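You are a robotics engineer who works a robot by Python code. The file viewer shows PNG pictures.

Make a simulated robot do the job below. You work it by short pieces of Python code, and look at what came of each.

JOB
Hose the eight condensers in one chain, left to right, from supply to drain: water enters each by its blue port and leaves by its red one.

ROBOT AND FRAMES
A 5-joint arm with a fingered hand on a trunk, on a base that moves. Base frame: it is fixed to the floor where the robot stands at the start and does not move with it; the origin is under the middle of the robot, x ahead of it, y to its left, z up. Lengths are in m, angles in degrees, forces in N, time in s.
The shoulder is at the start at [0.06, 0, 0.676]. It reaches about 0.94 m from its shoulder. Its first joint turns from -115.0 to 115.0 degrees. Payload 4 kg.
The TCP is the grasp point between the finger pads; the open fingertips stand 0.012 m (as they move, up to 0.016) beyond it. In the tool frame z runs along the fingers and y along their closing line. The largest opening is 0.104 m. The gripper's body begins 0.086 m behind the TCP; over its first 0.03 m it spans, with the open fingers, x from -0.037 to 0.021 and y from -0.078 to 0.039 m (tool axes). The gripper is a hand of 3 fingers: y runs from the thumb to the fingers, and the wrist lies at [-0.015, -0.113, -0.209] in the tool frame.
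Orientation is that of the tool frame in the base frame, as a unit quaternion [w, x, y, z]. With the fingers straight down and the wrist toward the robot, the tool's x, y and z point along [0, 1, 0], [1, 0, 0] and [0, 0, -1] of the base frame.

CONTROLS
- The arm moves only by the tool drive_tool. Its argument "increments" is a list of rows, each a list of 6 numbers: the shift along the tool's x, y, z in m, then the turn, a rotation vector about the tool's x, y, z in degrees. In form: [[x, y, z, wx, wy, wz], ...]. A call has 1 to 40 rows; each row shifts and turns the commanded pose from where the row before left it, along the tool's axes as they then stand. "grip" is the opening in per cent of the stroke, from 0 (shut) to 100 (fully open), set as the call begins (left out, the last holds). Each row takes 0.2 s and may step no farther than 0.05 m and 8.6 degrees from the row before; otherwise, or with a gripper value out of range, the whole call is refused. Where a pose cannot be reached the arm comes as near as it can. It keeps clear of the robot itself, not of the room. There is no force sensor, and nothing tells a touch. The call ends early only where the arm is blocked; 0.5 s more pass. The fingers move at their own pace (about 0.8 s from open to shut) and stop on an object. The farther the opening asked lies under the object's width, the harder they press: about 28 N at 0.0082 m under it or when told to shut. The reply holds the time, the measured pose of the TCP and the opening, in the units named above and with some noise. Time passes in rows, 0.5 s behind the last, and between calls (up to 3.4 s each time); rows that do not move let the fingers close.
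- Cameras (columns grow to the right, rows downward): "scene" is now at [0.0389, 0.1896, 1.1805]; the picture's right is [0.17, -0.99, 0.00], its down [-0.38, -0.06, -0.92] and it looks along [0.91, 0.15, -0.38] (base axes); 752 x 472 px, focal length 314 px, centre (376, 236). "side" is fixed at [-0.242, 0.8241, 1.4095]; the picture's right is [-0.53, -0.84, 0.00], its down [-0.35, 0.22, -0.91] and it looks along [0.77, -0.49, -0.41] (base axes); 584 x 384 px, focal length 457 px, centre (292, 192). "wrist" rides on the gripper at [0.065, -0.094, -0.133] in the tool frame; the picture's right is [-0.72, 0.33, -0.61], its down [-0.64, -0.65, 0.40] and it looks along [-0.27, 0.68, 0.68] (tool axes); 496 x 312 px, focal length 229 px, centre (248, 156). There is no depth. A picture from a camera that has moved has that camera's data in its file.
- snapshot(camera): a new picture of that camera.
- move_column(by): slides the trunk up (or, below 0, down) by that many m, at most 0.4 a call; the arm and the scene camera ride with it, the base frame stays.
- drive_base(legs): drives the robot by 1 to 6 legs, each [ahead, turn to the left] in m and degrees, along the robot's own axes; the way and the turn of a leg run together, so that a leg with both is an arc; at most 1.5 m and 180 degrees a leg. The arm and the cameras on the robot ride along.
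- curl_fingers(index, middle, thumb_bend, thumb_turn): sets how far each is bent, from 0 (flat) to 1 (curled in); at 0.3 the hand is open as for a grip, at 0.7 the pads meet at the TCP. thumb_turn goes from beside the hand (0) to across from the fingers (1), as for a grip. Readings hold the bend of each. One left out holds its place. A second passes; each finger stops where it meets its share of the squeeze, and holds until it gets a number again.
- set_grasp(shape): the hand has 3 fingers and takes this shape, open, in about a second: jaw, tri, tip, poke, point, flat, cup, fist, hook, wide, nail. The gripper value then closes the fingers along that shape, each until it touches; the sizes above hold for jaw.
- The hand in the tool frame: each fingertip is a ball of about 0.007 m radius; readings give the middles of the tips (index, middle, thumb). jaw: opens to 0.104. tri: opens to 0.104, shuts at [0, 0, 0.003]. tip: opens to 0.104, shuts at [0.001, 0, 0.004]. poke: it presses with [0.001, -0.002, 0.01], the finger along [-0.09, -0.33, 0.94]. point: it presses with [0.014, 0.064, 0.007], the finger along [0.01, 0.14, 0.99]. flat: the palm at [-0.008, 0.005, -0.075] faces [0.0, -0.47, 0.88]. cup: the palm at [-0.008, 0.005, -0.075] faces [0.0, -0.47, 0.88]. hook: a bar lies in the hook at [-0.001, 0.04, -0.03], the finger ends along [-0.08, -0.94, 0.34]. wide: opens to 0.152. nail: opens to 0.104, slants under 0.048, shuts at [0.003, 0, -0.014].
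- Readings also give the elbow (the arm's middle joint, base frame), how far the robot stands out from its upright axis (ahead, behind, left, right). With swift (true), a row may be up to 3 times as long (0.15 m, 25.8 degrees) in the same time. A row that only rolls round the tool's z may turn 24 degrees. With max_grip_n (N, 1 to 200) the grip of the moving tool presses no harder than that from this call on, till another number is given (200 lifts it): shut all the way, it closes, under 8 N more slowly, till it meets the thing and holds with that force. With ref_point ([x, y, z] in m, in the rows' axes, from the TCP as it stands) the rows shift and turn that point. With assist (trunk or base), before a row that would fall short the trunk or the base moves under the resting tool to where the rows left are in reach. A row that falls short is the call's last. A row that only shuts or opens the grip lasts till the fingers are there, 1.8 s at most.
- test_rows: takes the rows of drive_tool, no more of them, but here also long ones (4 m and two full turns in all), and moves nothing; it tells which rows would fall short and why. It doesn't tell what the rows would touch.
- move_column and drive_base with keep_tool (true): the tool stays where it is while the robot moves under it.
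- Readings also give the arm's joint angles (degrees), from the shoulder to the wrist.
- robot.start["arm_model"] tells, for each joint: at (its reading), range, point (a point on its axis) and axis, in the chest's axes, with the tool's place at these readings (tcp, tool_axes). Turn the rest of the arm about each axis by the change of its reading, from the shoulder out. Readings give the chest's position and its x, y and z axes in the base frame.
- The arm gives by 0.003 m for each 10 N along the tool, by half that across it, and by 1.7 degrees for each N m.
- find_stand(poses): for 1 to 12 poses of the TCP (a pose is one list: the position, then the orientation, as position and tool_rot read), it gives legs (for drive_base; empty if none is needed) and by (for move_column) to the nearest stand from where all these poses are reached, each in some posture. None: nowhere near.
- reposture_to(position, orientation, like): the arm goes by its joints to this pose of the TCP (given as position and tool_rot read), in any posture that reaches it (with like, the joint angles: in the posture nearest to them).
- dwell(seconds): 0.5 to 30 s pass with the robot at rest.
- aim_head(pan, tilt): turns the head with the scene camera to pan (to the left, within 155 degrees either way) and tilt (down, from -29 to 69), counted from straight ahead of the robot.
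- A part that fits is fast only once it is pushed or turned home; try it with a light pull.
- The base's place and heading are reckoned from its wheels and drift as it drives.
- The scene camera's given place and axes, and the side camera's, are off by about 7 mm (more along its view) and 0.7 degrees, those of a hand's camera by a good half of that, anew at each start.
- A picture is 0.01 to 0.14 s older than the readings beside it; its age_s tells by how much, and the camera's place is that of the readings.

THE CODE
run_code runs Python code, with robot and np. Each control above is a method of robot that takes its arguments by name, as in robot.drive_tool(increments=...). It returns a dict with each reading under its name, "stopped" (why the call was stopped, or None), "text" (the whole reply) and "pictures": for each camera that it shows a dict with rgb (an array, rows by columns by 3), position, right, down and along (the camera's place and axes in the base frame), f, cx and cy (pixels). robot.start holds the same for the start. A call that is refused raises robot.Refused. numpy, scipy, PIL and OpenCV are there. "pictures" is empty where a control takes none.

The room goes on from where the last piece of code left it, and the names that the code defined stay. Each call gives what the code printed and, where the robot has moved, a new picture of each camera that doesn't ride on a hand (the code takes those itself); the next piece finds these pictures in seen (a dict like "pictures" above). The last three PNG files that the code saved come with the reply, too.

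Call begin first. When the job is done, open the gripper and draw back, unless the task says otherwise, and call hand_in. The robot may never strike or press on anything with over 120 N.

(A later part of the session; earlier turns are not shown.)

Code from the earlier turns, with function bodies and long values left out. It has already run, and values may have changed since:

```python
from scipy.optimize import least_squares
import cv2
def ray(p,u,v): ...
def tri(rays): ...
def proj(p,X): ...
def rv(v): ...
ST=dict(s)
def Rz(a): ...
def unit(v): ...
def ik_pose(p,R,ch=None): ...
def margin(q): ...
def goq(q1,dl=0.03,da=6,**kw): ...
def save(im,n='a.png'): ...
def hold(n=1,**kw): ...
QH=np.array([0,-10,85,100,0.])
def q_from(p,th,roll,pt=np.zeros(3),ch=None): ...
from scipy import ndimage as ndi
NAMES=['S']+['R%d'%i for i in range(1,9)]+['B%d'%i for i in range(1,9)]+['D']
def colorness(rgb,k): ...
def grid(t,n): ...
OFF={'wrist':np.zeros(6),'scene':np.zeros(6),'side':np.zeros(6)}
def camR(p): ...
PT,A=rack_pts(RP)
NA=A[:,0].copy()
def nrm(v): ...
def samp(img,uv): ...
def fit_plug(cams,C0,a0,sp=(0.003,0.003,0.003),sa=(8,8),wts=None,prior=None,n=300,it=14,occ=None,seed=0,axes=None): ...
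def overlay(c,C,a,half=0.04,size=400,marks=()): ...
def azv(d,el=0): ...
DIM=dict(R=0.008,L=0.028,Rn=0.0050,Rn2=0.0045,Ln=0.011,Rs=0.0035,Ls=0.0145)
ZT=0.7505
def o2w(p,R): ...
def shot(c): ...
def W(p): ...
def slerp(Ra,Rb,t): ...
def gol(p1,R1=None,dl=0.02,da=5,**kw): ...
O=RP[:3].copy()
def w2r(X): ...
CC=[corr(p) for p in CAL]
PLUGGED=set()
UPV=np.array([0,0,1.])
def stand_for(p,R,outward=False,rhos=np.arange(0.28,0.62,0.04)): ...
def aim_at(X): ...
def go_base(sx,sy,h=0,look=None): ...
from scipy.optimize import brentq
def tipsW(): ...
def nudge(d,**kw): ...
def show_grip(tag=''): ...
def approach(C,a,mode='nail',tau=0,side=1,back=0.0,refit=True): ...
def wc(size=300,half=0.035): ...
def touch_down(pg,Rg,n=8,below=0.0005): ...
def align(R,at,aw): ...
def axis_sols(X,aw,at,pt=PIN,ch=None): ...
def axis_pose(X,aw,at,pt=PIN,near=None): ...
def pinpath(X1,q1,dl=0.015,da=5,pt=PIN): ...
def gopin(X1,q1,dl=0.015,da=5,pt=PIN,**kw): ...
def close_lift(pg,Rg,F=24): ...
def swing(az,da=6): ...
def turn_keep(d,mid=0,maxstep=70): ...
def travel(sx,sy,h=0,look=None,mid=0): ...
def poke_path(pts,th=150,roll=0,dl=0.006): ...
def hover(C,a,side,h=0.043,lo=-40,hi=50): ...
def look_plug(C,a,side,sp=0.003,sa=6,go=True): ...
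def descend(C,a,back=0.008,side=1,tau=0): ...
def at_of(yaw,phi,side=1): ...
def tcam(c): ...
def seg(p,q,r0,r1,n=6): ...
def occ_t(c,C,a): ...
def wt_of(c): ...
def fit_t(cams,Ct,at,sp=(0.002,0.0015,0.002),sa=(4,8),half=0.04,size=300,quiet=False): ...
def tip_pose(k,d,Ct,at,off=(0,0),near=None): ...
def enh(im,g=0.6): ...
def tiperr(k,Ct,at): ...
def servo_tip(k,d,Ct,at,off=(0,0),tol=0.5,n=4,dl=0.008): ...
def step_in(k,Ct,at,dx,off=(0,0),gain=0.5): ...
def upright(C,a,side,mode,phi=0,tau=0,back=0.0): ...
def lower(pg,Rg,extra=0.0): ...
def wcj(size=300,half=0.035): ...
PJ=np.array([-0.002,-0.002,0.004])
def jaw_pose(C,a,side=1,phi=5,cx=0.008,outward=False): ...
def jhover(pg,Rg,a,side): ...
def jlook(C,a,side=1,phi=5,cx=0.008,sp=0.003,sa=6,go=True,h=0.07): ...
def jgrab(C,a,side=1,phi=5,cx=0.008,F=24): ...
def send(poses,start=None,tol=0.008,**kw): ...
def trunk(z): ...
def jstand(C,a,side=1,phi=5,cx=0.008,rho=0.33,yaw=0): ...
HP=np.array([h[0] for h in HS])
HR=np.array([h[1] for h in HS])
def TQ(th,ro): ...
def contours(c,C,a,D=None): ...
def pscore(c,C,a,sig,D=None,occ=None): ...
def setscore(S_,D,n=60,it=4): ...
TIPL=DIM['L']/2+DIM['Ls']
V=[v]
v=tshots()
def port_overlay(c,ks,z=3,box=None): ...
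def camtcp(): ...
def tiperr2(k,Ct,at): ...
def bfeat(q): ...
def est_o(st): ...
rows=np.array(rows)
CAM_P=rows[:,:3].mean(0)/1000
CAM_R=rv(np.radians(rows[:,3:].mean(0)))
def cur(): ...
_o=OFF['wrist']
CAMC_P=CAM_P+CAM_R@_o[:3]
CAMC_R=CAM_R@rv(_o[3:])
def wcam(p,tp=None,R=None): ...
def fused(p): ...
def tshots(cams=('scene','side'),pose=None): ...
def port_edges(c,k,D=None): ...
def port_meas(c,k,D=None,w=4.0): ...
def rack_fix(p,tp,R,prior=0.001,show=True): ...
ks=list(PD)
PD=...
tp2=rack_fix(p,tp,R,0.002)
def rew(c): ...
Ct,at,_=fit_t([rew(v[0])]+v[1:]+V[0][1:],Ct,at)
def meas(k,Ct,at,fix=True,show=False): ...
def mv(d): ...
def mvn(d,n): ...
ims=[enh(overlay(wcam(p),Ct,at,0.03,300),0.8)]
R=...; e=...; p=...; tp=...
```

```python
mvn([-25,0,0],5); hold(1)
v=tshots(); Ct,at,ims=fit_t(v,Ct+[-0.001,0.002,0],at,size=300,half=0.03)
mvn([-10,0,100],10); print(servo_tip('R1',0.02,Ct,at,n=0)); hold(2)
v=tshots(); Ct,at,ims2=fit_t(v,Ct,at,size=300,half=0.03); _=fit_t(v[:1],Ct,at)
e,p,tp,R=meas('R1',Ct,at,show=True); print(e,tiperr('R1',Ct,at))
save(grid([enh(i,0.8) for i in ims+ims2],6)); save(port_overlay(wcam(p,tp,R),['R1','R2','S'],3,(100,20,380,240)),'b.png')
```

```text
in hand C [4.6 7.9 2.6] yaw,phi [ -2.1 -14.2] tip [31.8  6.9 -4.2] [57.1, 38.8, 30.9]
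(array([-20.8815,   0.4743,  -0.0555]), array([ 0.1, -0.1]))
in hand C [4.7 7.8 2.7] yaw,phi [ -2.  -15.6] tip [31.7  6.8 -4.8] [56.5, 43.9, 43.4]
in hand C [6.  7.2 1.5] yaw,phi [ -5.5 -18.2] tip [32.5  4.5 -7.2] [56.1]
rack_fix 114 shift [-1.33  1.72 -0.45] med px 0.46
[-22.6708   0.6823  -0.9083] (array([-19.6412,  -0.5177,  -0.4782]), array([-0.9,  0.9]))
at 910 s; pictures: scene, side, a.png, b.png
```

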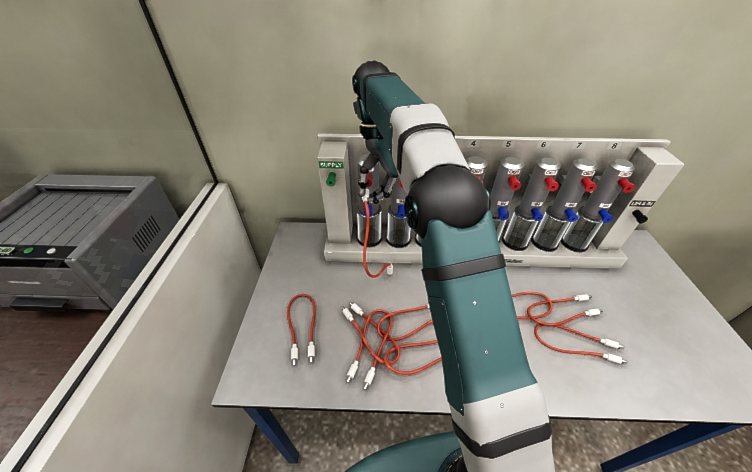

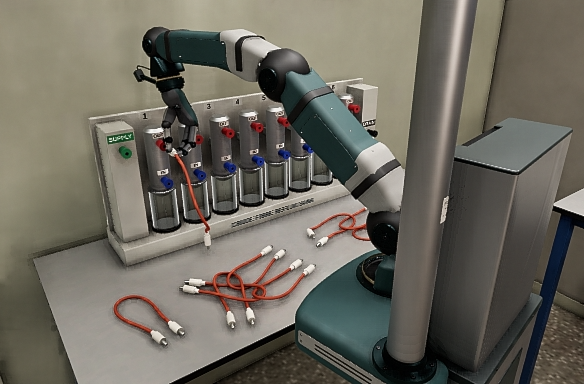

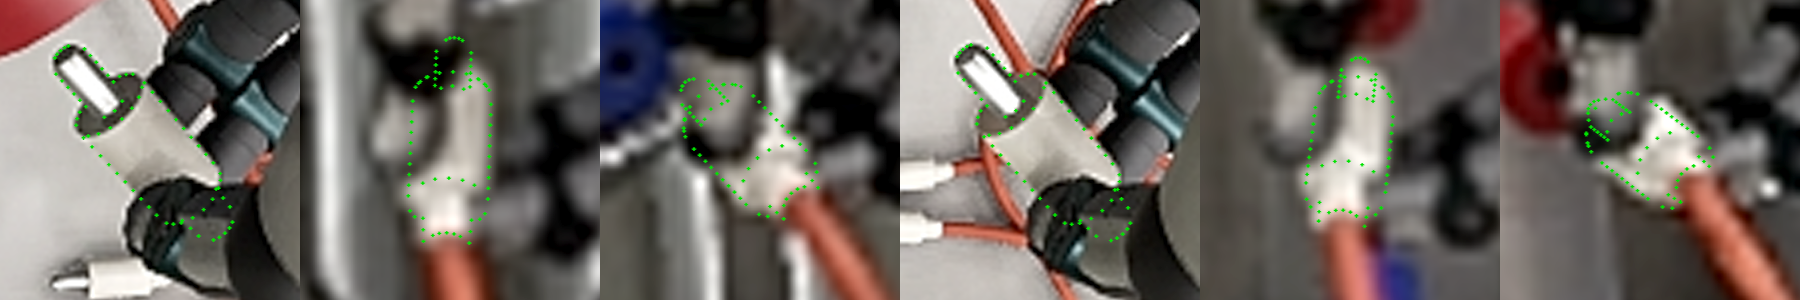

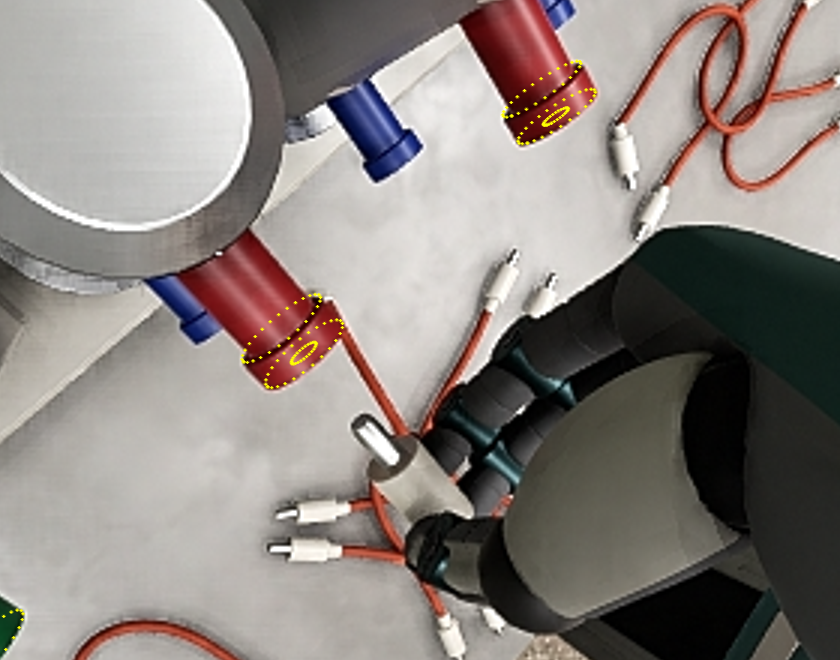

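```python
mvn([-40,0,20],4)
gopin([0.70,0.47,1.15],TQ(178,50),pt=PJ)
V=[];ims=[]
for X,th,ro in [((0.62,0.50,1.22),175,20),((0.56,0.50,1.28),165,45)]:
    gopin(X,TQ(th,ro),pt=PJ); aim_at(np.array(X)-[0,0,0.02]); hold(2); v=tshots(); V.append(v); print([round(np.linalg.norm(c['position']),2) for c in v]); C_,a_,im=fit_t(v,Ct,at,size=300,half=0.03); ims+=im
    _=fit_t(v[:2],Ct,at); _=fit_t(v[::2],Ct,at)
Ct,at,_=fit_t(sum(V,[]),Ct,at)
save(grid([enh(i,0.8) for i in ims],6))
```

```text
[np.float64(0.18), np.float64(0.53), np.float64(0.94)]
in hand C [5.8 6.5 0.9] yaw,phi [ -3.3 -17.1] tip [32.5  4.8 -7.3] [51.7, 56.8, 54.6]
in hand C [5.5 6.8 1.3] yaw,phi [ -2.6 -16.1] tip [32.4  5.5 -6.5] [53.0, 57.4]
in hand C [6.  6.4 0.7] yaw,phi [ -3.8 -17.5] tip [32.7  4.5 -7.7] [50.7, 56.1]
[np.float64(0.18), np.float64(0.44), np.float64(0.88)]
in hand C [ 5.9  5.9 -0.2] yaw,phi [ -4.2 -17.6] tip [32.5  3.8 -8.7] [52.6, 38.0, 48.8]
in hand C [5.6 6.5 0.4] yaw,phi [ -2.3 -17.5] tip [32.4  5.4 -8. ] [49.6, 39.4]
in hand C [ 6.4  5.7 -0.3] yaw,phi [ -3.7 -18. ] tip [33.   3.8 -9. ] [54.5, 46.6]
in hand C [6.  6.3 0.5] yaw,phi [ -3.7 -17.6] tip [32.7  4.4 -7.9] [50.4, 53.3, 55.4, 55.2, 36.6, 41.9]
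at 923 s; pictures: scene, side, a.png
```

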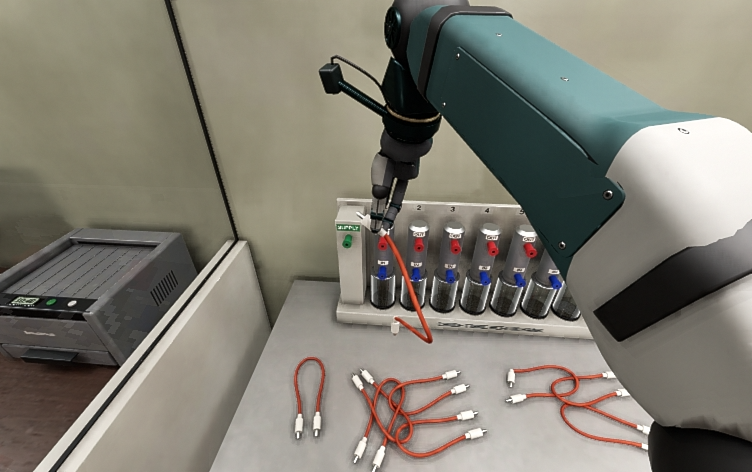

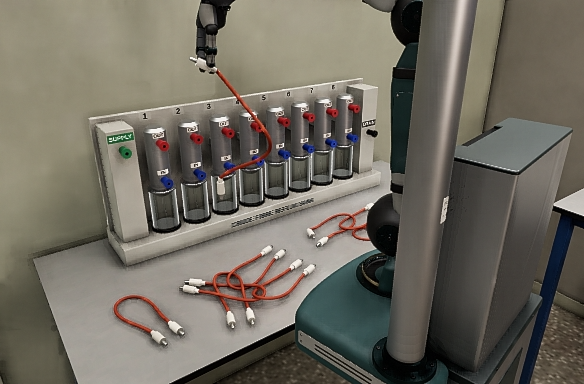

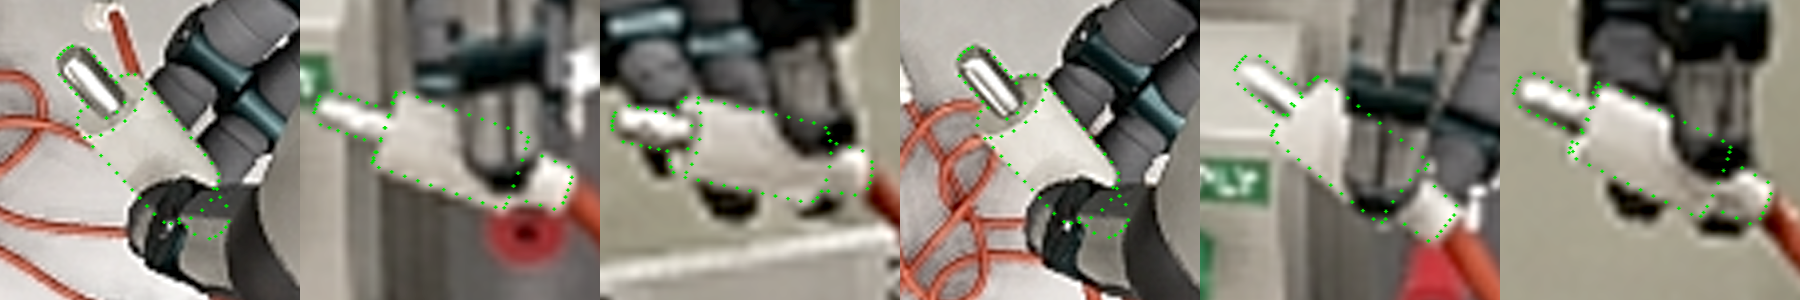

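```python
gopin([0.68,0.40,1.15],TQ(180,60),pt=PJ); trunk(1.10)
travel(0.27,0.45,0,look=[0.82,0.5,1.0])
o=tip_pose('S',0.03,Ct,at); print(o[2],o[3]); Xp=o[0]+o[1]@PJ
gopin(Xp+[-0.03,0,0.05],o[2],pt=PJ); servo_tip('S',0.02,Ct,at,n=0); hold(2); show_grip()
v=tshots(); C_,a_,ims=fit_t(v,Ct,at,sp=(0.001,0.001,0.001),sa=(2,3),size=300,half=0.03)
e,p,tp,R=meas('S',Ct,at,show=True); print(e,tiperr('S',Ct,at))
save(grid([enh(i,0.8) for i in ims]+[enh(overlay(v[0],Ct,at,0.03,300),0.8)],4)); save(port_overlay(wcam(p,tp,R),['R1','R2','S'],3,(100,20,380,240)),'b.png')
```

```text
locate n [6] shift mm/deg [1.78 0.18 0.02] med px 0.09
locate n [8] shift mm/deg [-0.26  0.05  0.01] med px 0.11
shoulder [0.2699 0.4484 1.0987] [ 0.2099  0.4492 -0.765 ]
[-15.1156  34.6852  72.5743  89.2849  93.6367] 25.715056497515462
 gap 0.0098 [[5.5, 17.8, 2.2], [-10.5, 16.4, 4.9], [-4.7, -3.7, -0.2]] [0.62, 0.63, 0.75, 1.0]
in hand C [6.4 7.4 1.4] yaw,phi [ -2.4 -19.6] tip [32.8  6.3 -8. ] [46.2, 28.8, 29.2]
rack_fix 64 shift [-1.37  0.97  0.01] med px 0.35
[-21.3394  -0.6569  -0.9499] (array([-19.9655,  -1.41  ,  -0.4677]), array([-0. , -0.1]))
at 956 s; pictures: scene, side, a.png, b.png
```

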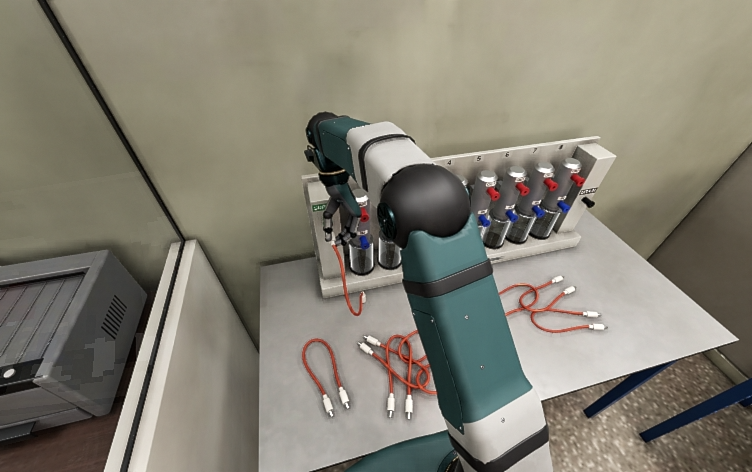

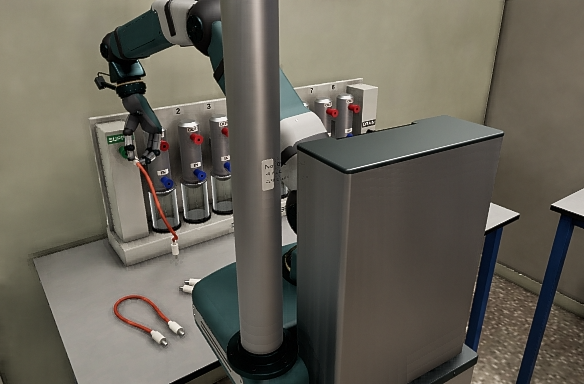

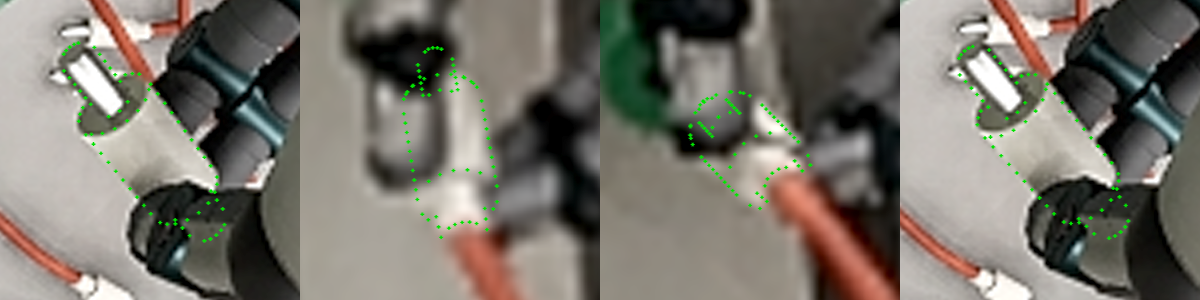

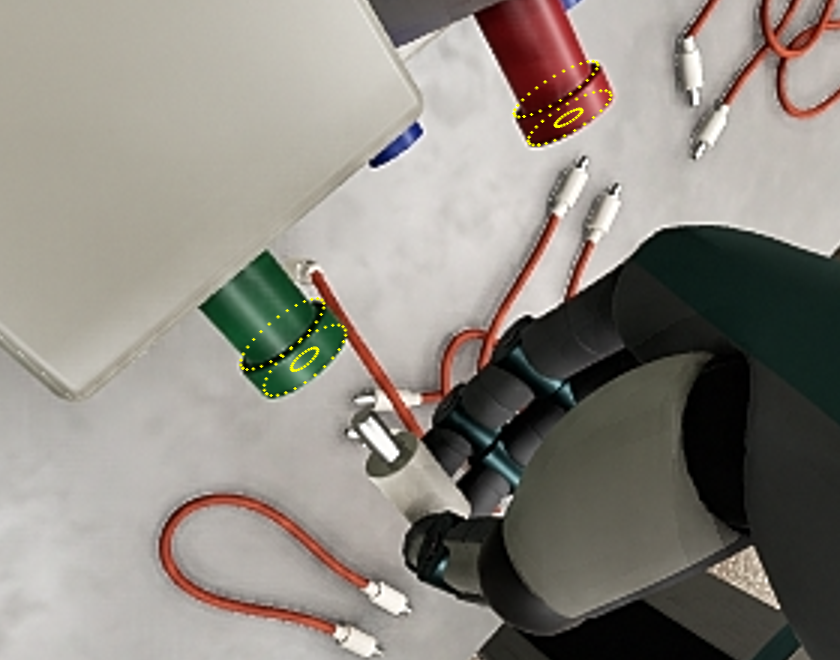

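```python
def refit_w(c,Ct,at,sp=(0.001,0.0006,0.0006),sa=(1.5,3),cut=None):
    occ=occ_t(c,Ct,at)
    if cut is not None:
        P=contours(c,Ct[None],at[None])[0][0]; occ=occ*(((P-Ct)@at)<TIPL-cut)
    ray_=unit(Ct-c['position'])
    pr=lambda C,a: 0.5*(((C-a*0.008)-(Ct-at*0.008))@ray_/0.0004)**2
    C,a,sc_=fit_plug([c],Ct,at,sp=sp,sa=sa,occ=[occ],axes=np.array([0,1.,0]),it=9,n=200,prior=pr)
    return C,a,sc_[0]
def track(k,Ct,at,depth=-1):
    p=shot('wrist'); tp,R=fused(p); tp=rack_fix(p,tp,R,0.002,False); c=wcam(p)
    e=(tp+R@(Ct+at*TIPL)-PT[k])@A*1000
    C,a,sc_=refit_w(c,Ct,at,cut=max(0,e[0]/1000+0.004) if e[0]>-4 else None)
    e2=(tp+R@(C+a*TIPL)-PT[k])@A*1000; ang=np.degrees(((R@a)@A)[1:])
    im=enh(overlay(c,C,a,0.035,300,marks=[R.T@(PT[k]-tp)]),0.8)
    return C,a,e,e2,ang,sc_,im
Ct,at,e,e2,ang,sc_,im=track('S',Ct,at); print(e.round(1),e2.round(1),ang.round(1),sc_,Ct*1000,at)
servo_tip('S',0.008,Ct,at,n=0)
for i in range(2):
    Ct,at,e,e2,ang,sc_,im=track('S',Ct,at); print(e.round(1),e2.round(1),ang.round(1),sc_); mv([1.5,-e2[1],-e2[2]])
ims=[]
for i in range(6):
    C_,a_,e,e2,ang,sc_,im=track('S',Ct,at); print('rigid',e.round(1),'seen',e2.round(1),ang.round(1),sc_); ims.append(im)
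    if e[0]-e2[0]>0.8 and e[0]>0: break
    if i<5: mv([2,0,0])
save(np.hstack(ims))
```

```text
[-21.3  -0.7  -1. ] [-20.7  -1.4  -1.2] [-1.3  0.1] 52.2 [6.7195 6.5319 0.5626] [ 0.9473 -0.049  -0.3165]
[-9.4  1.  -0.2] [-9.3  0.2 -0.1] [-1.3  0.6] 46.3
[-7.9 -0.2 -0.2] [-8.5 -0.1 -1. ] [-0.6 -0.8] 47.4
rigid [-7.1  0.1 -0.2] seen [-6.8  0.3  0.3] [-0.7  0.1] 47.5
rigid [-4.6  0.5 -0.5] seen [-4.4 -0.5  0.3] [-2.2  0.9] 40.7
rigid [-2.8  0.9 -1. ] seen [-2.4  0.3 -0.1] [-2.   1.2] 39.9
rigid [-1.3  0.8 -0.4] seen [-1.3  0.5 -0.1] [-1.7 -0.4] 42.9
rigid [-0.4  0.3 -0. ] seen [-0.5  0.5  0.6] [-0.6  0.1] 41.0
rigid [ 0.2  0.3 -0.6] seen [-0.4  0.9  0.2] [ 0.1 -0.3] 42.3
at 962 s; pictures: scene, side, a.png
```

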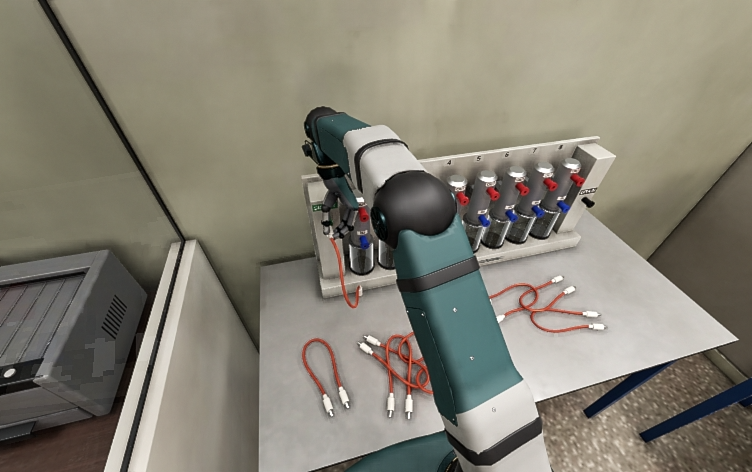

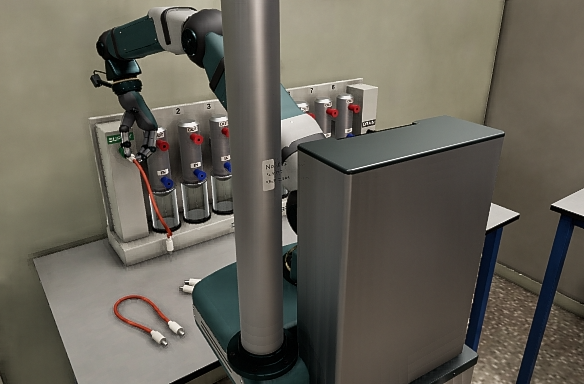

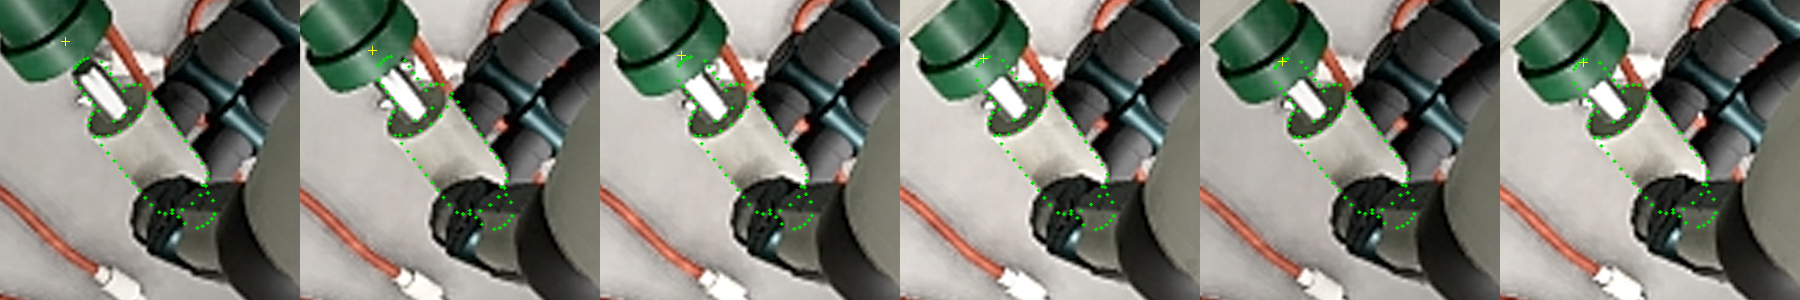

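```python
mvn([-8,0,0],2); ims=[]
def peck(k,oy,oz,push=3.0):
    global Ct,at
    Ct,at,e,e2,ang,sc_,im=track(k,Ct,at); mv([-4-e2[0],oy-e2[1],oz-e2[2]])
    C_,a_,e,e0,ang,sc_,im=track(k,Ct,at); d=push-e0[0]; mvn([d,0,0],3)
    C_,a_,e,e2,ang,sc_,im=track(k,Ct,at); print((oy,oz),'before',e0.round(1),'rigid',e.round(1),'seen',e2.round(1),ang.round(1),sc_)
    ok=e2[0]>1.3
    if not ok: mvn([-d-1,0,0],2)
    return ok,im
for oz in (-1.5,1.5,-3,3):
    ok,im=peck('S',0,oz); ims.append(im)
    if ok: break
save(np.hstack(ims)); show_grip()
```

```text
(0, -1.5) before [-3.8  0.4 -2.1] rigid [-0.5 -0.4 -2.2] seen [-0.7  0.6 -3.2] [-0.6  1. ] 43.6
(0, 1.5) before [-4.1  0.1  1.9] rigid [0.4 0.1 0.3] seen [-0.3  1.1  0.6] [-0.5  1.8] 39.2
(0, -3) before [-4.2  0.6 -3.2] rigid [ 0.1 -0.  -3.1] seen [-0.6  1.4 -3.8] [-0.   1.6] 43.2
(0, 3) before [-3.8  2.   3.1] rigid [-0.   0.4  2.2] seen [-0.7  0.3  3.2] [-2.2  2.8] 36.8
 gap 0.0097 [[5.5, 17.8, 2.2], [-10.5, 16.4, 4.9], [-3.9, -3.2, 0.4]] [0.62, 0.63, 0.75, 1.0]
at 976 s; pictures: scene, side, a.png
```

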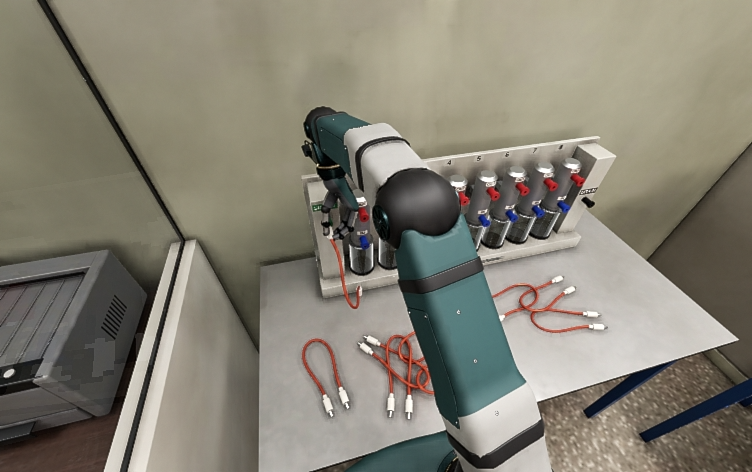

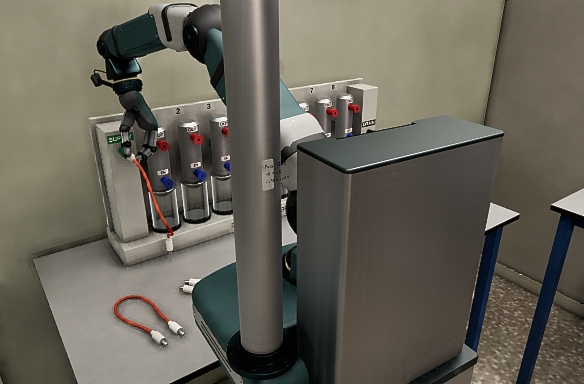

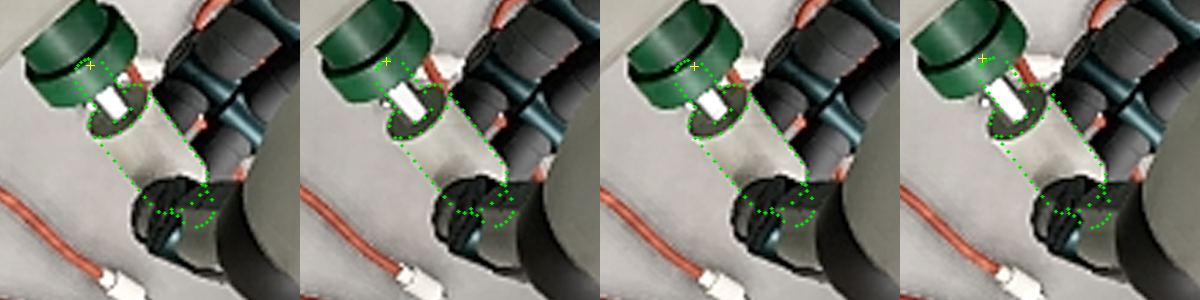

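```python
def path_rel(ds):
    """ds: cumulative offsets in rack axes, mm"""
    p,R=cur(); return send([(p+A@np.array(d,float)/1000,R) for d in ds])
Ct,at,e,e2,ang,sc_,im=track('S',Ct,at); mv([-3-e2[0],-e2[1],-e2[2]])
C_,a_,e,e0,ang,sc_,im=track('S',Ct,at); mvn([1.3-e0[0],-e0[1],-e0[2]],3)
C_,a_,e,e2,ang,sc_,im=track('S',Ct,at); print('start',e.round(1),e2.round(1)); ims=[im]
last=np.zeros(3)
for turn in range(8):
    an=np.linspace(turn*np.pi,(turn+1)*np.pi,7+turn)[1:]; r_=0.4+0.8*an/(2*np.pi)
    pts=np.stack([0*an,r_*np.cos(an),r_*np.sin(an)],1); path_rel(pts-last); last=pts[-1]
    C_,a_,e,e2,ang,sc_,im=track('S',Ct,at); print(turn,last.round(1),'rigid',e.round(1),'seen',e2.round(1),ang.round(1),sc_); ims.append(im)
    if e2[0]>0.6: break
save(grid(ims[-6:],6))
```

```text
start [ 1.2  1.  -1.2] [ 1.2 -0.  -1.1]
0 [ 0.  -0.8  0. ] rigid [ 1.9  0.5 -0.4] seen [ 2.2  0.3 -1. ] [0.1 1.8] 46.7
at 980 s; pictures: scene, side, a.png
```

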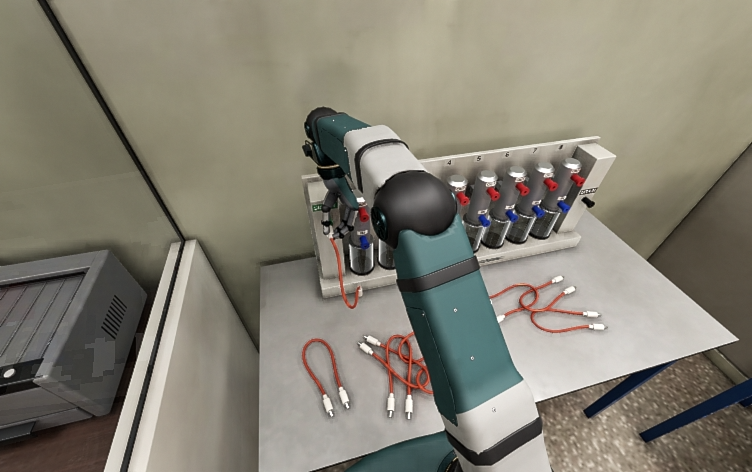

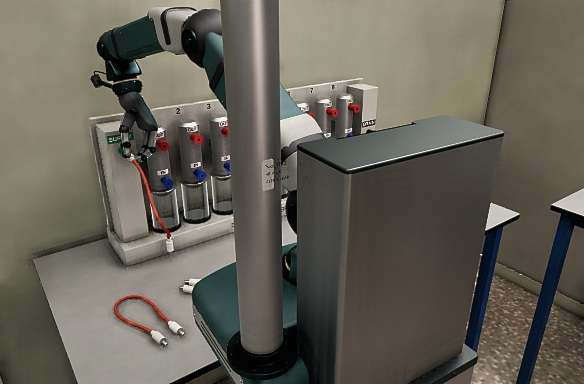

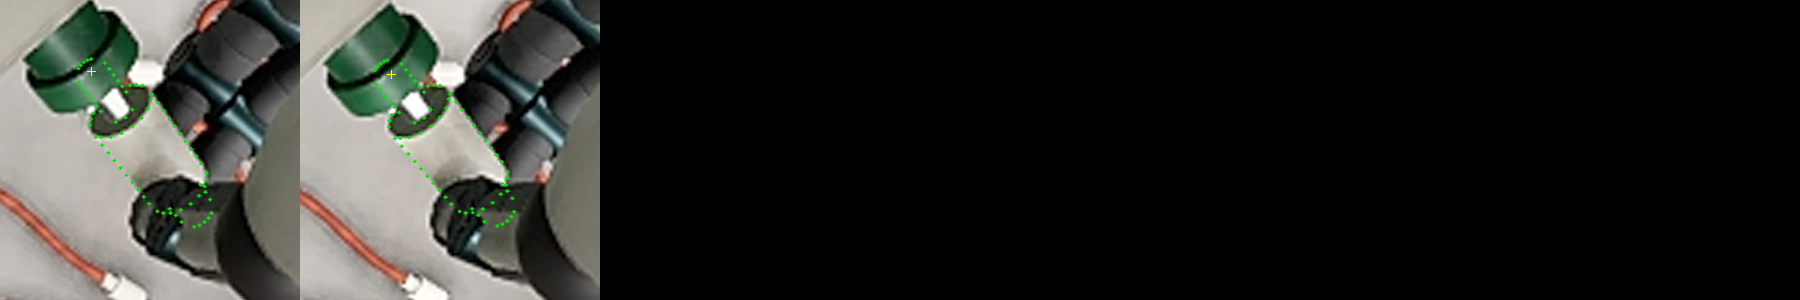

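```python
ims=[]; cmd=2.0
for i in range(8):
    mv([2,0,0]); cmd+=2; C_,a_,e,e2,ang,sc_,im=track('S',Ct,at); print('cmd',cmd,'rigid',e.round(1),'seen',e2.round(1),ang.round(1),sc_,ST['fingertips']); ims.append(im)
    if cmd-e2[0]>4.5: break
save(grid(ims[-6:],6))
```

```text
cmd 4.0 rigid [ 2.9  0.1 -0.8] seen [ 3.   0.2 -1. ] [0.7 2.3] 39.6 [[0.0055, 0.0178, 0.0022], [-0.0105, 0.0164, 0.0049], [-0.0039, -0.0032, 0.0004]]
cmd 6.0 rigid [ 5.4  0.4 -0.7] seen [ 5.6  0.4 -0.9] [0.5 2.3] 39.2 [[0.0055, 0.0178, 0.0022], [-0.0105, 0.0164, 0.0049], [-0.0039, -0.0032, 0.0004]]
cmd 8.0 rigid [ 6.8  0.5 -1. ] seen [ 7.2  0.2 -1. ] [0.  2.8] 36.1 [[0.0055, 0.0178, 0.0022], [-0.0105, 0.0164, 0.0049], [-0.0039, -0.0032, 0.0004]]
cmd 10.0 rigid [ 8.   0.6 -1.2] seen [ 8.   0.5 -0.9] [0.4 2.9] 39.6 [[0.0055, 0.0178, 0.0022], [-0.0105, 0.0164, 0.0049], [-0.0052, -0.0039, 0.0001]]
cmd 12.0 rigid [ 8.6  0.5 -1.2] seen [ 8.4  0.3 -0.5] [0.1 3.2] 40.5 [[0.0055, 0.0178, 0.0022], [-0.0105, 0.0164, 0.0049], [-0.0052, -0.0039, 0.0001]]
cmd 14.0 rigid [ 9.8  0.4 -0.8] seen [9.5 0.1 0.2] [-0.1  3.6] 35.3 [[0.0055, 0.0178, 0.0022], [-0.0105, 0.0164, 0.0049], [-0.0052, -0.0039, 0.0001]]
cmd 16.0 rigid [12.9  0.8 -0.5] seen [12.5  0.2  0.3] [-0.5  3.2] 25.5 [[0.0055, 0.0178, 0.0022], [-0.0105, 0.0164, 0.0049], [-0.0052, -0.0039, 0.0001]]
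cmd 18.0 rigid [13.7  0.3 -0.5] seen [13.4  0.3 -0.5] [0.3 2. ] 21.5 [[0.0055, 0.0178, 0.0022], [-0.0105, 0.0164, 0.0049], [-0.0052, -0.0039, 0.0001]]
at 986 s; pictures: scene, side, a.png
```

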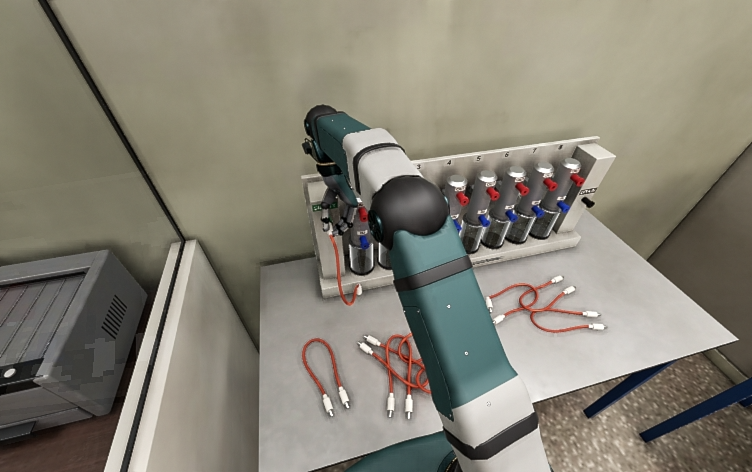

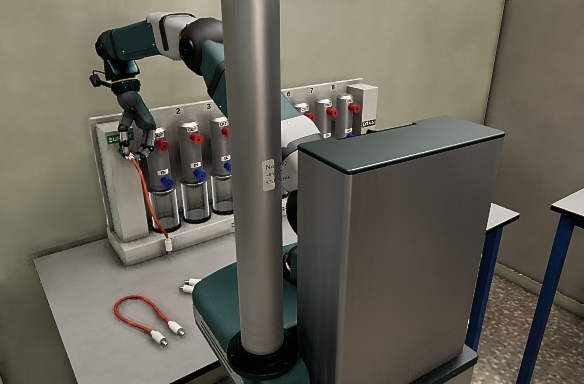

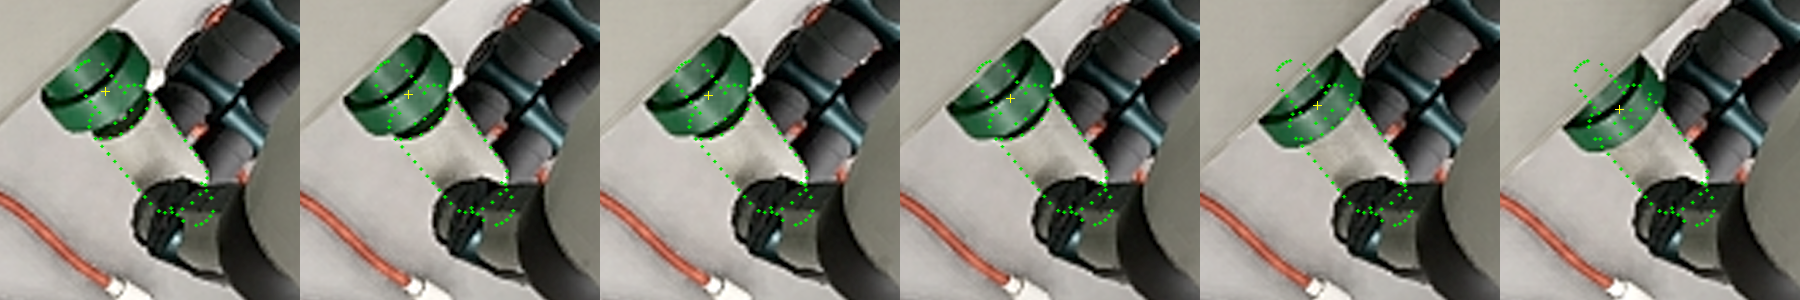

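```python
def depth(k,Ct,at): return meas(k,Ct,at)[0].round(1)
mv([1.5,0,0]); print('press',depth('S',Ct,at))
mv([-5.8,0,0]); print('neutral',depth('S',Ct,at))
mv([-2,0,0]); print('pull 2',depth('S',Ct,at))
mv([3,0,0]); print('back',depth('S',Ct,at))
hold(1,grip=30); hold(3); show_grip(); PLUGGED.add('S')
mvn([-15,0,25],4); mvn([-45,0,25],4); hold(3)
def check_seat(k,cams=('wrist',)):
    cs_=[]
    for n in cams:
        p=shot(n)
        if n=='wrist': tp,R=fused(p); tp=rack_fix(p,tp,R,0.002,False); cs_.append(wcam(p,tp,R))
        else: cs_.append(W(p))
    C0=PT[k]-NA*DIM['L']/2; occ=[1.0*((contours(c,C0[None],NA[None])[0][0]-PT[k])@NA<-0.002) for c in cs_]
    C,a,sc_=fit_plug(cs_,C0,NA,sp=(0.002,0.0005,0.0005),sa=(2,2),occ=occ)
    print(k,'gap to face %.1f mm'%(-(C-C0)@NA*1000),((C-C0)@A*1000).round(1),sc_)
    return np.hstack([enh(overlay(c,C0,None,0.04,400),0.8) for c in cs_]+[overlay(cs_[0],C,a,0.04,400)])
save(check_seat('S',('wrist','side')))
```

```text
press [14.7  0.7 -0. ]
neutral [13.5  0.3 -0.2]
pull 2 [12.7  0.4 -0.2]
back [13.4  1.1 -0.4]
 gap 0.0332 [[6.1, 22.6, 3.8], [-11.3, 23.1, 4.3], [-0.1, -24.7, 3.4]] [0.58, 0.58, 0.57, 1.0]
S gap to face -0.3 mm [ 0.3 -0.1  0.5] [22.0, 46.7]
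at 994 s; pictures: scene, side, a.png
```

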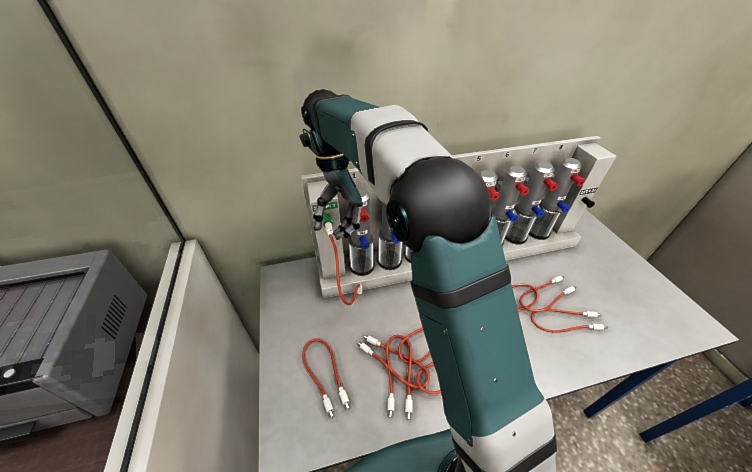

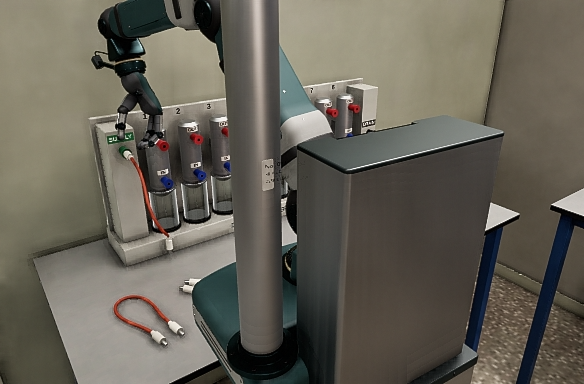

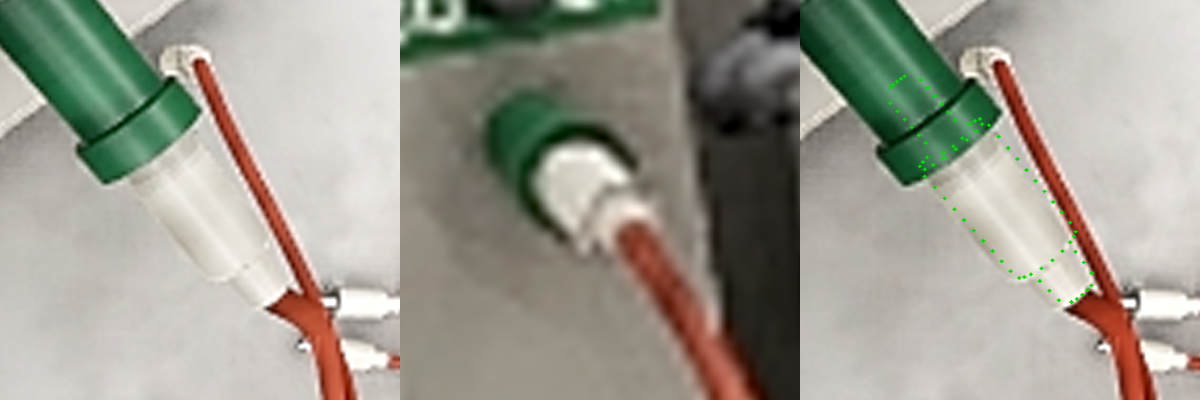

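```python
cs,cd=W(shot('scene')),W(shot('side'))
X,e=tri([ray(cs,359.5,291),ray(cd,169.5,245)]); print(X,e,w2r(X))
gopin([0.68,0.52,1.05],TQ(160,60),pt=PJ); 
q,x=q_from(np.array([0.70,0.46,0.85]),130,-40); print(q); gopin([0.70,0.46,0.85],q,pt=PJ); hold(2); aim_at(X+[0,0,0.08])
cw,cs,cd=[W(shot(c)) for c in ('wrist','scene','side')]
C,a,sc_=fit_plug([cw,cs,cd],X,-UPV,sp=(0.004,0.004,0.004),sa=(8,8),wts=[1,.5,.4],axes=np.array([1.,0,0])); print(C,w2r(C),a,sc_)
save(np.hstack([overlay(c,C,a,0.06,400) for c in (cw,cs,cd)])); save(cw['rgb'],'b.png')
```

```text
[0.8081 0.5451 0.7928] [0.0001, 0.0001] [-0.0272  0.3498 -0.158 ]
[ -3.6764  28.7189 144.7894 -43.5083 -40.    ]
[0.8115 0.5434 0.7923] [-0.0239  0.3479 -0.1585] [ 0.1006  0.017  -0.9948] [53.6, 49.6, 42.5]
at 1004 s; pictures: scene, side, a.png, b.png
```

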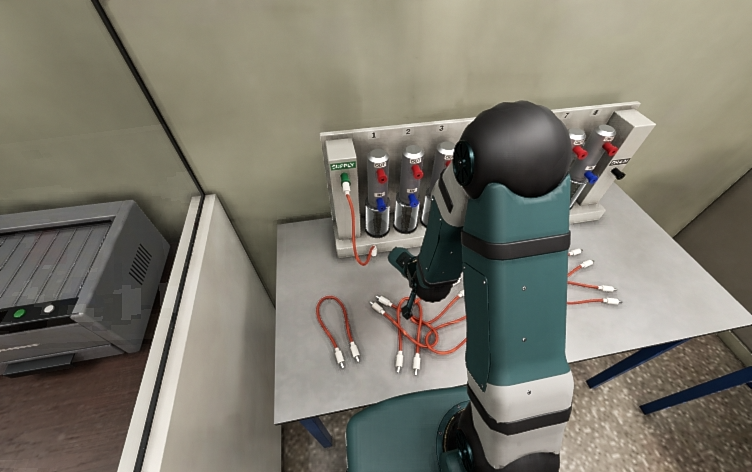

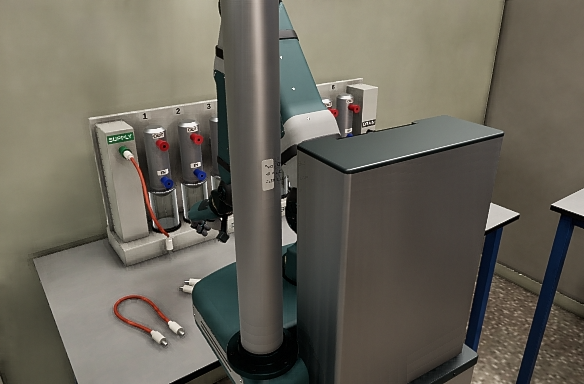

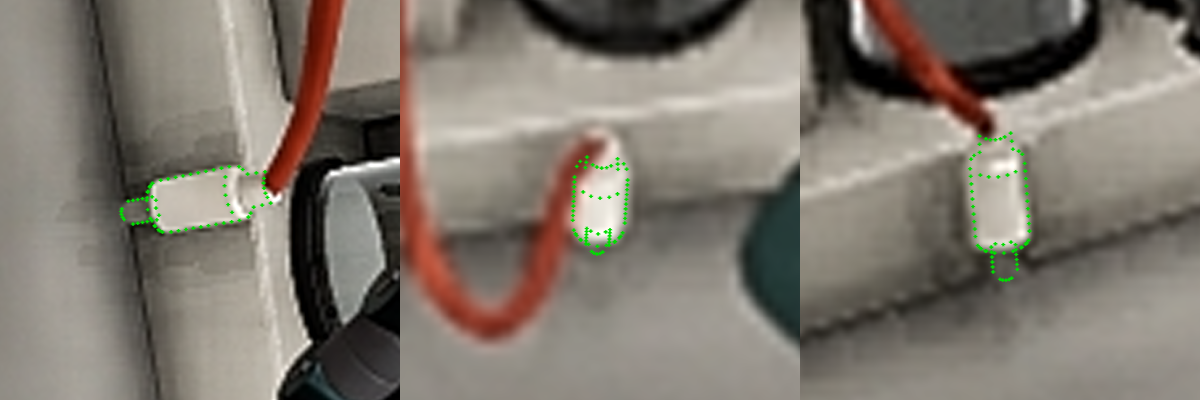

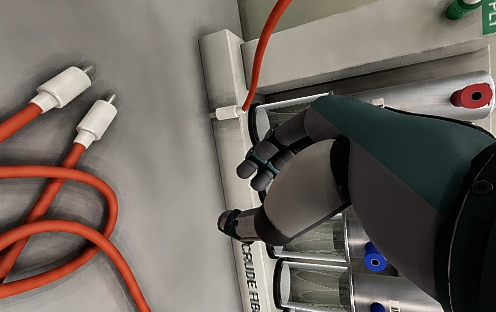

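```python
def hosemask(c):
    if 'hm' not in c:
        f=c['rgb'].astype(np.float32); R_,G,B=f[...,0],f[...,1],f[...,2]
        m=np.clip((R_-G)/(R_+20)-0.25,0,0.25)*4*((G-B)/(R_+20)>0.025)
        c['hm']=cv2.GaussianBlur(m.astype(np.float32),(0,0),0.8)
    return c['hm']
def carve(cams,lo,hi,res=0.003,thr=0.3):
    g=np.stack(np.meshgrid(*[np.arange(lo[i],hi[i],res) for i in range(3)],indexing='ij'),-1).reshape(-1,3)
    for c in cams:
        uv=proj(c,g)-0.5; H,W_=c['rgb'].shape[:2]; ins=(uv[:,0]>0)&(uv[:,0]<W_-1)&(uv[:,1]>0)&(uv[:,1]<H-1)
        val=ndi.map_coordinates(hosemask(c),[uv[:,1],uv[:,0]],order=1); g=g[(val>thr)|~ins]
    return g
G=carve([cs,cd],(0.66,0.48,0.79),(0.84,0.70,1.06))
for z in np.arange(0.81,1.06,0.025):
    m=np.abs(G[:,2]-z)<0.005
    if m.any(): print(round(z,3),m.sum(),np.median(G[m],0)[:2],G[m].std(0)[:2])
def air_R(a,h,phi):
    a=unit(a); hv=azv(h); hv=unit(hv-a*(hv@a)); f=np.radians(phi); z=np.cos(f)*hv+np.sin(f)*a; x=np.cos(f)*a-np.sin(f)*hv
    return np.array([x,np.cross(z,x),z]).T
def hand_pts(p,R,op=0.0):
    P=HP.copy(); P[:18,1]+=op; P[18:36,1]+=op; P[36:48,1]-=op
    return p+P@R.T
for phi in (15,25,35):
  for h in (-30,-15,0,15):
    R=air_R(a,h,phi); p=C-R@[0,0,0.0]; Hh=hand_pts(p,R,0.012)
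    dh=(np.linalg.norm(Hh[:,None]-G[G[:,2]>0.825][None],axis=-1)-HR[:,None]).min()
    print(phi,h,'hose %.0f table %.0f'%(dh*1000,((Hh[:,2]-HR).min()-ZT)*1000),'rack %.0f'%(-((Hh-O)@NA+HR).max()*1000),stand_for(p,R,rhos=[0.36]))
```

```text
0.835 33 [0.792 0.552] [0.005  0.0027]
0.86 77 [0.753 0.564] [0.0095 0.0031]
0.885 52 [0.711 0.576] [0.0071 0.0035]
0.91 61 [0.696 0.594] [0.0073 0.0035]
0.935 123 [0.702 0.603] [0.0181 0.0027]
0.96 187 [0.735 0.603] [0.0263 0.0029]
0.985 202 [0.738 0.603] [0.0242 0.0034]
1.01 274 [0.7455 0.603 ] [0.0281 0.0032]
1.035 202 [0.768 0.603] [0.0236 0.0023]
15 -30 hose 24 table -26 rack 0 (np.float64(7.840633789650189), [(0.36, array([0.221, 0.495]))])
15 -15 hose 22 table -26 rack 5 (np.float64(22.632707193417172), [(0.36, array([0.253, 0.346]))])
15 0 hose 21 table -25 rack 10 (np.float64(37.45579081736984), [(0.36, array([0.322, 0.21 ]))])
15 15 hose 21 table -22 rack 7 (np.float64(52.29728125616244), [(0.36, array([0.423, 0.097]))])
25 -30 hose 6 table 1 rack -1 (np.float64(9.59459857739031), [(0.36, array([0.232, 0.476]))])
25 -15 hose 6 table 1 rack 3 (np.float64(24.173327882606074), [(0.36, array([0.267, 0.333]))])
25 0 hose 9 table 2 rack 8 (np.float64(38.796045216112994), [(0.36, array([0.338, 0.203]))])
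25 15 hose 16 table 5 rack 7 (np.float64(53.463454845357546), [(0.36, array([0.44 , 0.096]))])
35 -30 hose -13 table 28 rack -2 (np.float64(12.334134262201005), [(0.36, array([0.25 , 0.448]))])
35 -15 hose -11 table 28 rack 2 (np.float64(26.69527318072886), [(0.36, array([0.291, 0.313]))])
35 0 hose -5 table 27 rack 7 (np.float64(41.117658704999215), [(0.36, array([0.365, 0.191]))])
35 15 hose 2 table 27 rack 7 (np.float64(55.61498127693287), [(0.36, array([0.468, 0.092]))])
at 1004 s; pictures: none, as the robot has not moved
```

```python
Ch,ah=C.copy(),a.copy()
def air_pose(C,a,phi=24,roll=8,s=0.001,cx=0.002,h=None):
    def mk(h):
        R=air_R(a,h,phi)@Rz(-roll); hv=unit(R[:,2]-a*(R[:,2]@a)); return C-a*cx-hv*s,R
    if h is None: h=brentq(lambda h: ik_pose(*mk(h))[1],-100,40)
    p,R=mk(h); return h,p,R
h,pg,Rg=air_pose(Ch,ah,h=-12); print(Rg.T@ah,stand_for(pg,Rg,rhos=[0.34,0.38]))
gopin([0.66,0.46,1.0],TQ(160,0),pt=PJ); goq(QH,da=8); trunk(1.02)
go_base(*stand_for(pg,Rg,rhos=[0.37])[1][0][1],15,look=[0.8,0.45,0.9])
h,pg,Rg=air_pose(Ch,ah); q=ik_pose(pg,Rg)[0]; print(h,q,margin(q))
def clear_rep(p,R,G=None,op=0.012):
    Hh=hand_pts(p,R,op); s_='table %.0f rack %.0f'%(((Hh[:,2]-HR).min()-ZT)*1000,-((Hh-O)@NA+HR).max()*1000)
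    if G is not None and len(G): s_+=' hose %.0f'%((np.linalg.norm(Hh[:,None]-G[None],axis=-1)-HR[:,None]).min()*1000)
    return s_
hv=azv(h)
for d in (0,0.02,0.04,0.07): print(d,clear_rep(pg-hv*d,Rg,G[G[:,2]>0.825]),margin(ik_pose(pg-hv*d,Rg)[0]))
```

```text
[0.9047 0.1271 0.4067] (np.float64(27.777460350265596), [(0.34, array([0.301, 0.313])), (0.38, array([0.266, 0.294]))])
locate n [13] shift mm/deg [-2.55  1.02 -0.06] med px 0.04
locate n [13] shift mm/deg [-0.04  0.07 -0.01] med px 0.05
shoulder [0.2751 0.2982 1.0212] [ 0.2169  0.2834 14.2787]
-11.912277889498025 [-13.5852  46.3674 123.579  -61.8365 -83.0003] 23.421033173541858
0 table 14 rack 6 hose 7 23.421033173541858
0.02 table 14 rack 25 hose 18 20.620628669000155
0.04 table 14 rack 45 hose 29 17.968611417640773
0.07 table 14 rack 73 hose 41 14.278516220087539
at 1021 s; pictures: scene, side
```

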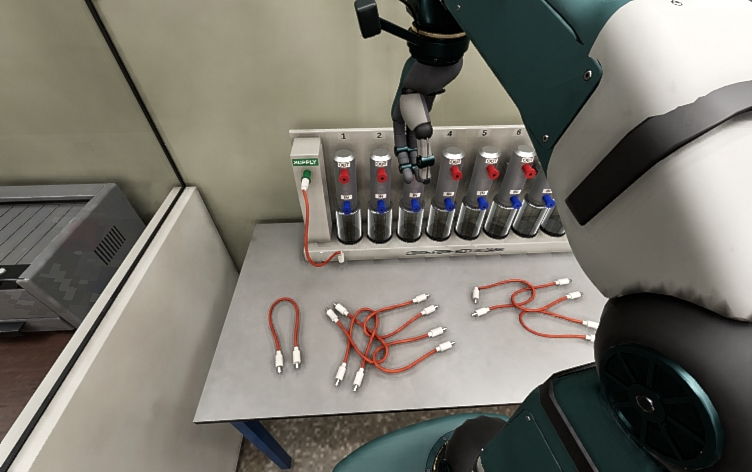

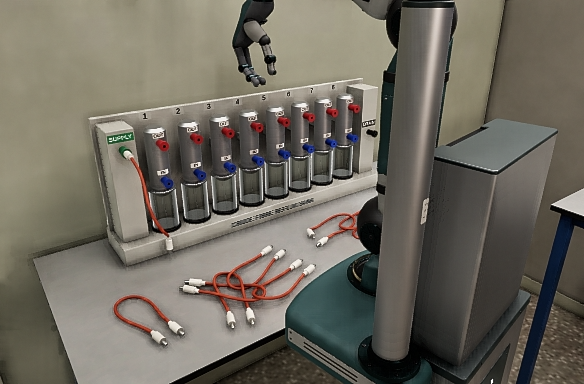

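```python
AIR=dict(phi=26,roll=11)
h,pg,Rg=air_pose(Ch,ah,**AIR); hv=azv(h); qg=ik_pose(pg,Rg)[0]; print(h,clear_rep(pg,Rg,G[G[:,2]>0.825]))
X1=pg-hv*0.05+[0,-0.09,0.08]; q1,x=q_from(X1,qg[1:4].sum()+10,qg[4]); goq(q1,grip=36,da=7)
gopin(pg-hv*0.04+[0,-0.06,0.015],qg,pt=np.zeros(3)); gol(pg-hv*0.035,Rg,dl=0.012); hold(2); aim_at(Ch+[-0.03,0,0.06])
cw,cs,cd=[W(shot(c)) for c in ('wrist','scene','side')]
C,a,sc_=fit_plug([cw,cs,cd],Ch,ah,sp=(0.002,0.002,0.002),sa=(5,5),wts=[1,.4,.3],axes=np.array([1.,0,0])); print(C,(C-Ch)*1000,a,sc_)
save(np.hstack([overlay(c,C,a,0.06,400,marks=tipsW()) for c in (cw,cs,cd)]))
```

```text
-12.669652096841514 table 25 rack 6 hose 4
[0.8131 0.5433 0.793 ] [ 1.6453 -0.1878  0.6919] [ 0.0499 -0.0096 -0.9987] [35.5, 45.7, 21.2]
at 1032 s; pictures: scene, side, a.png
```

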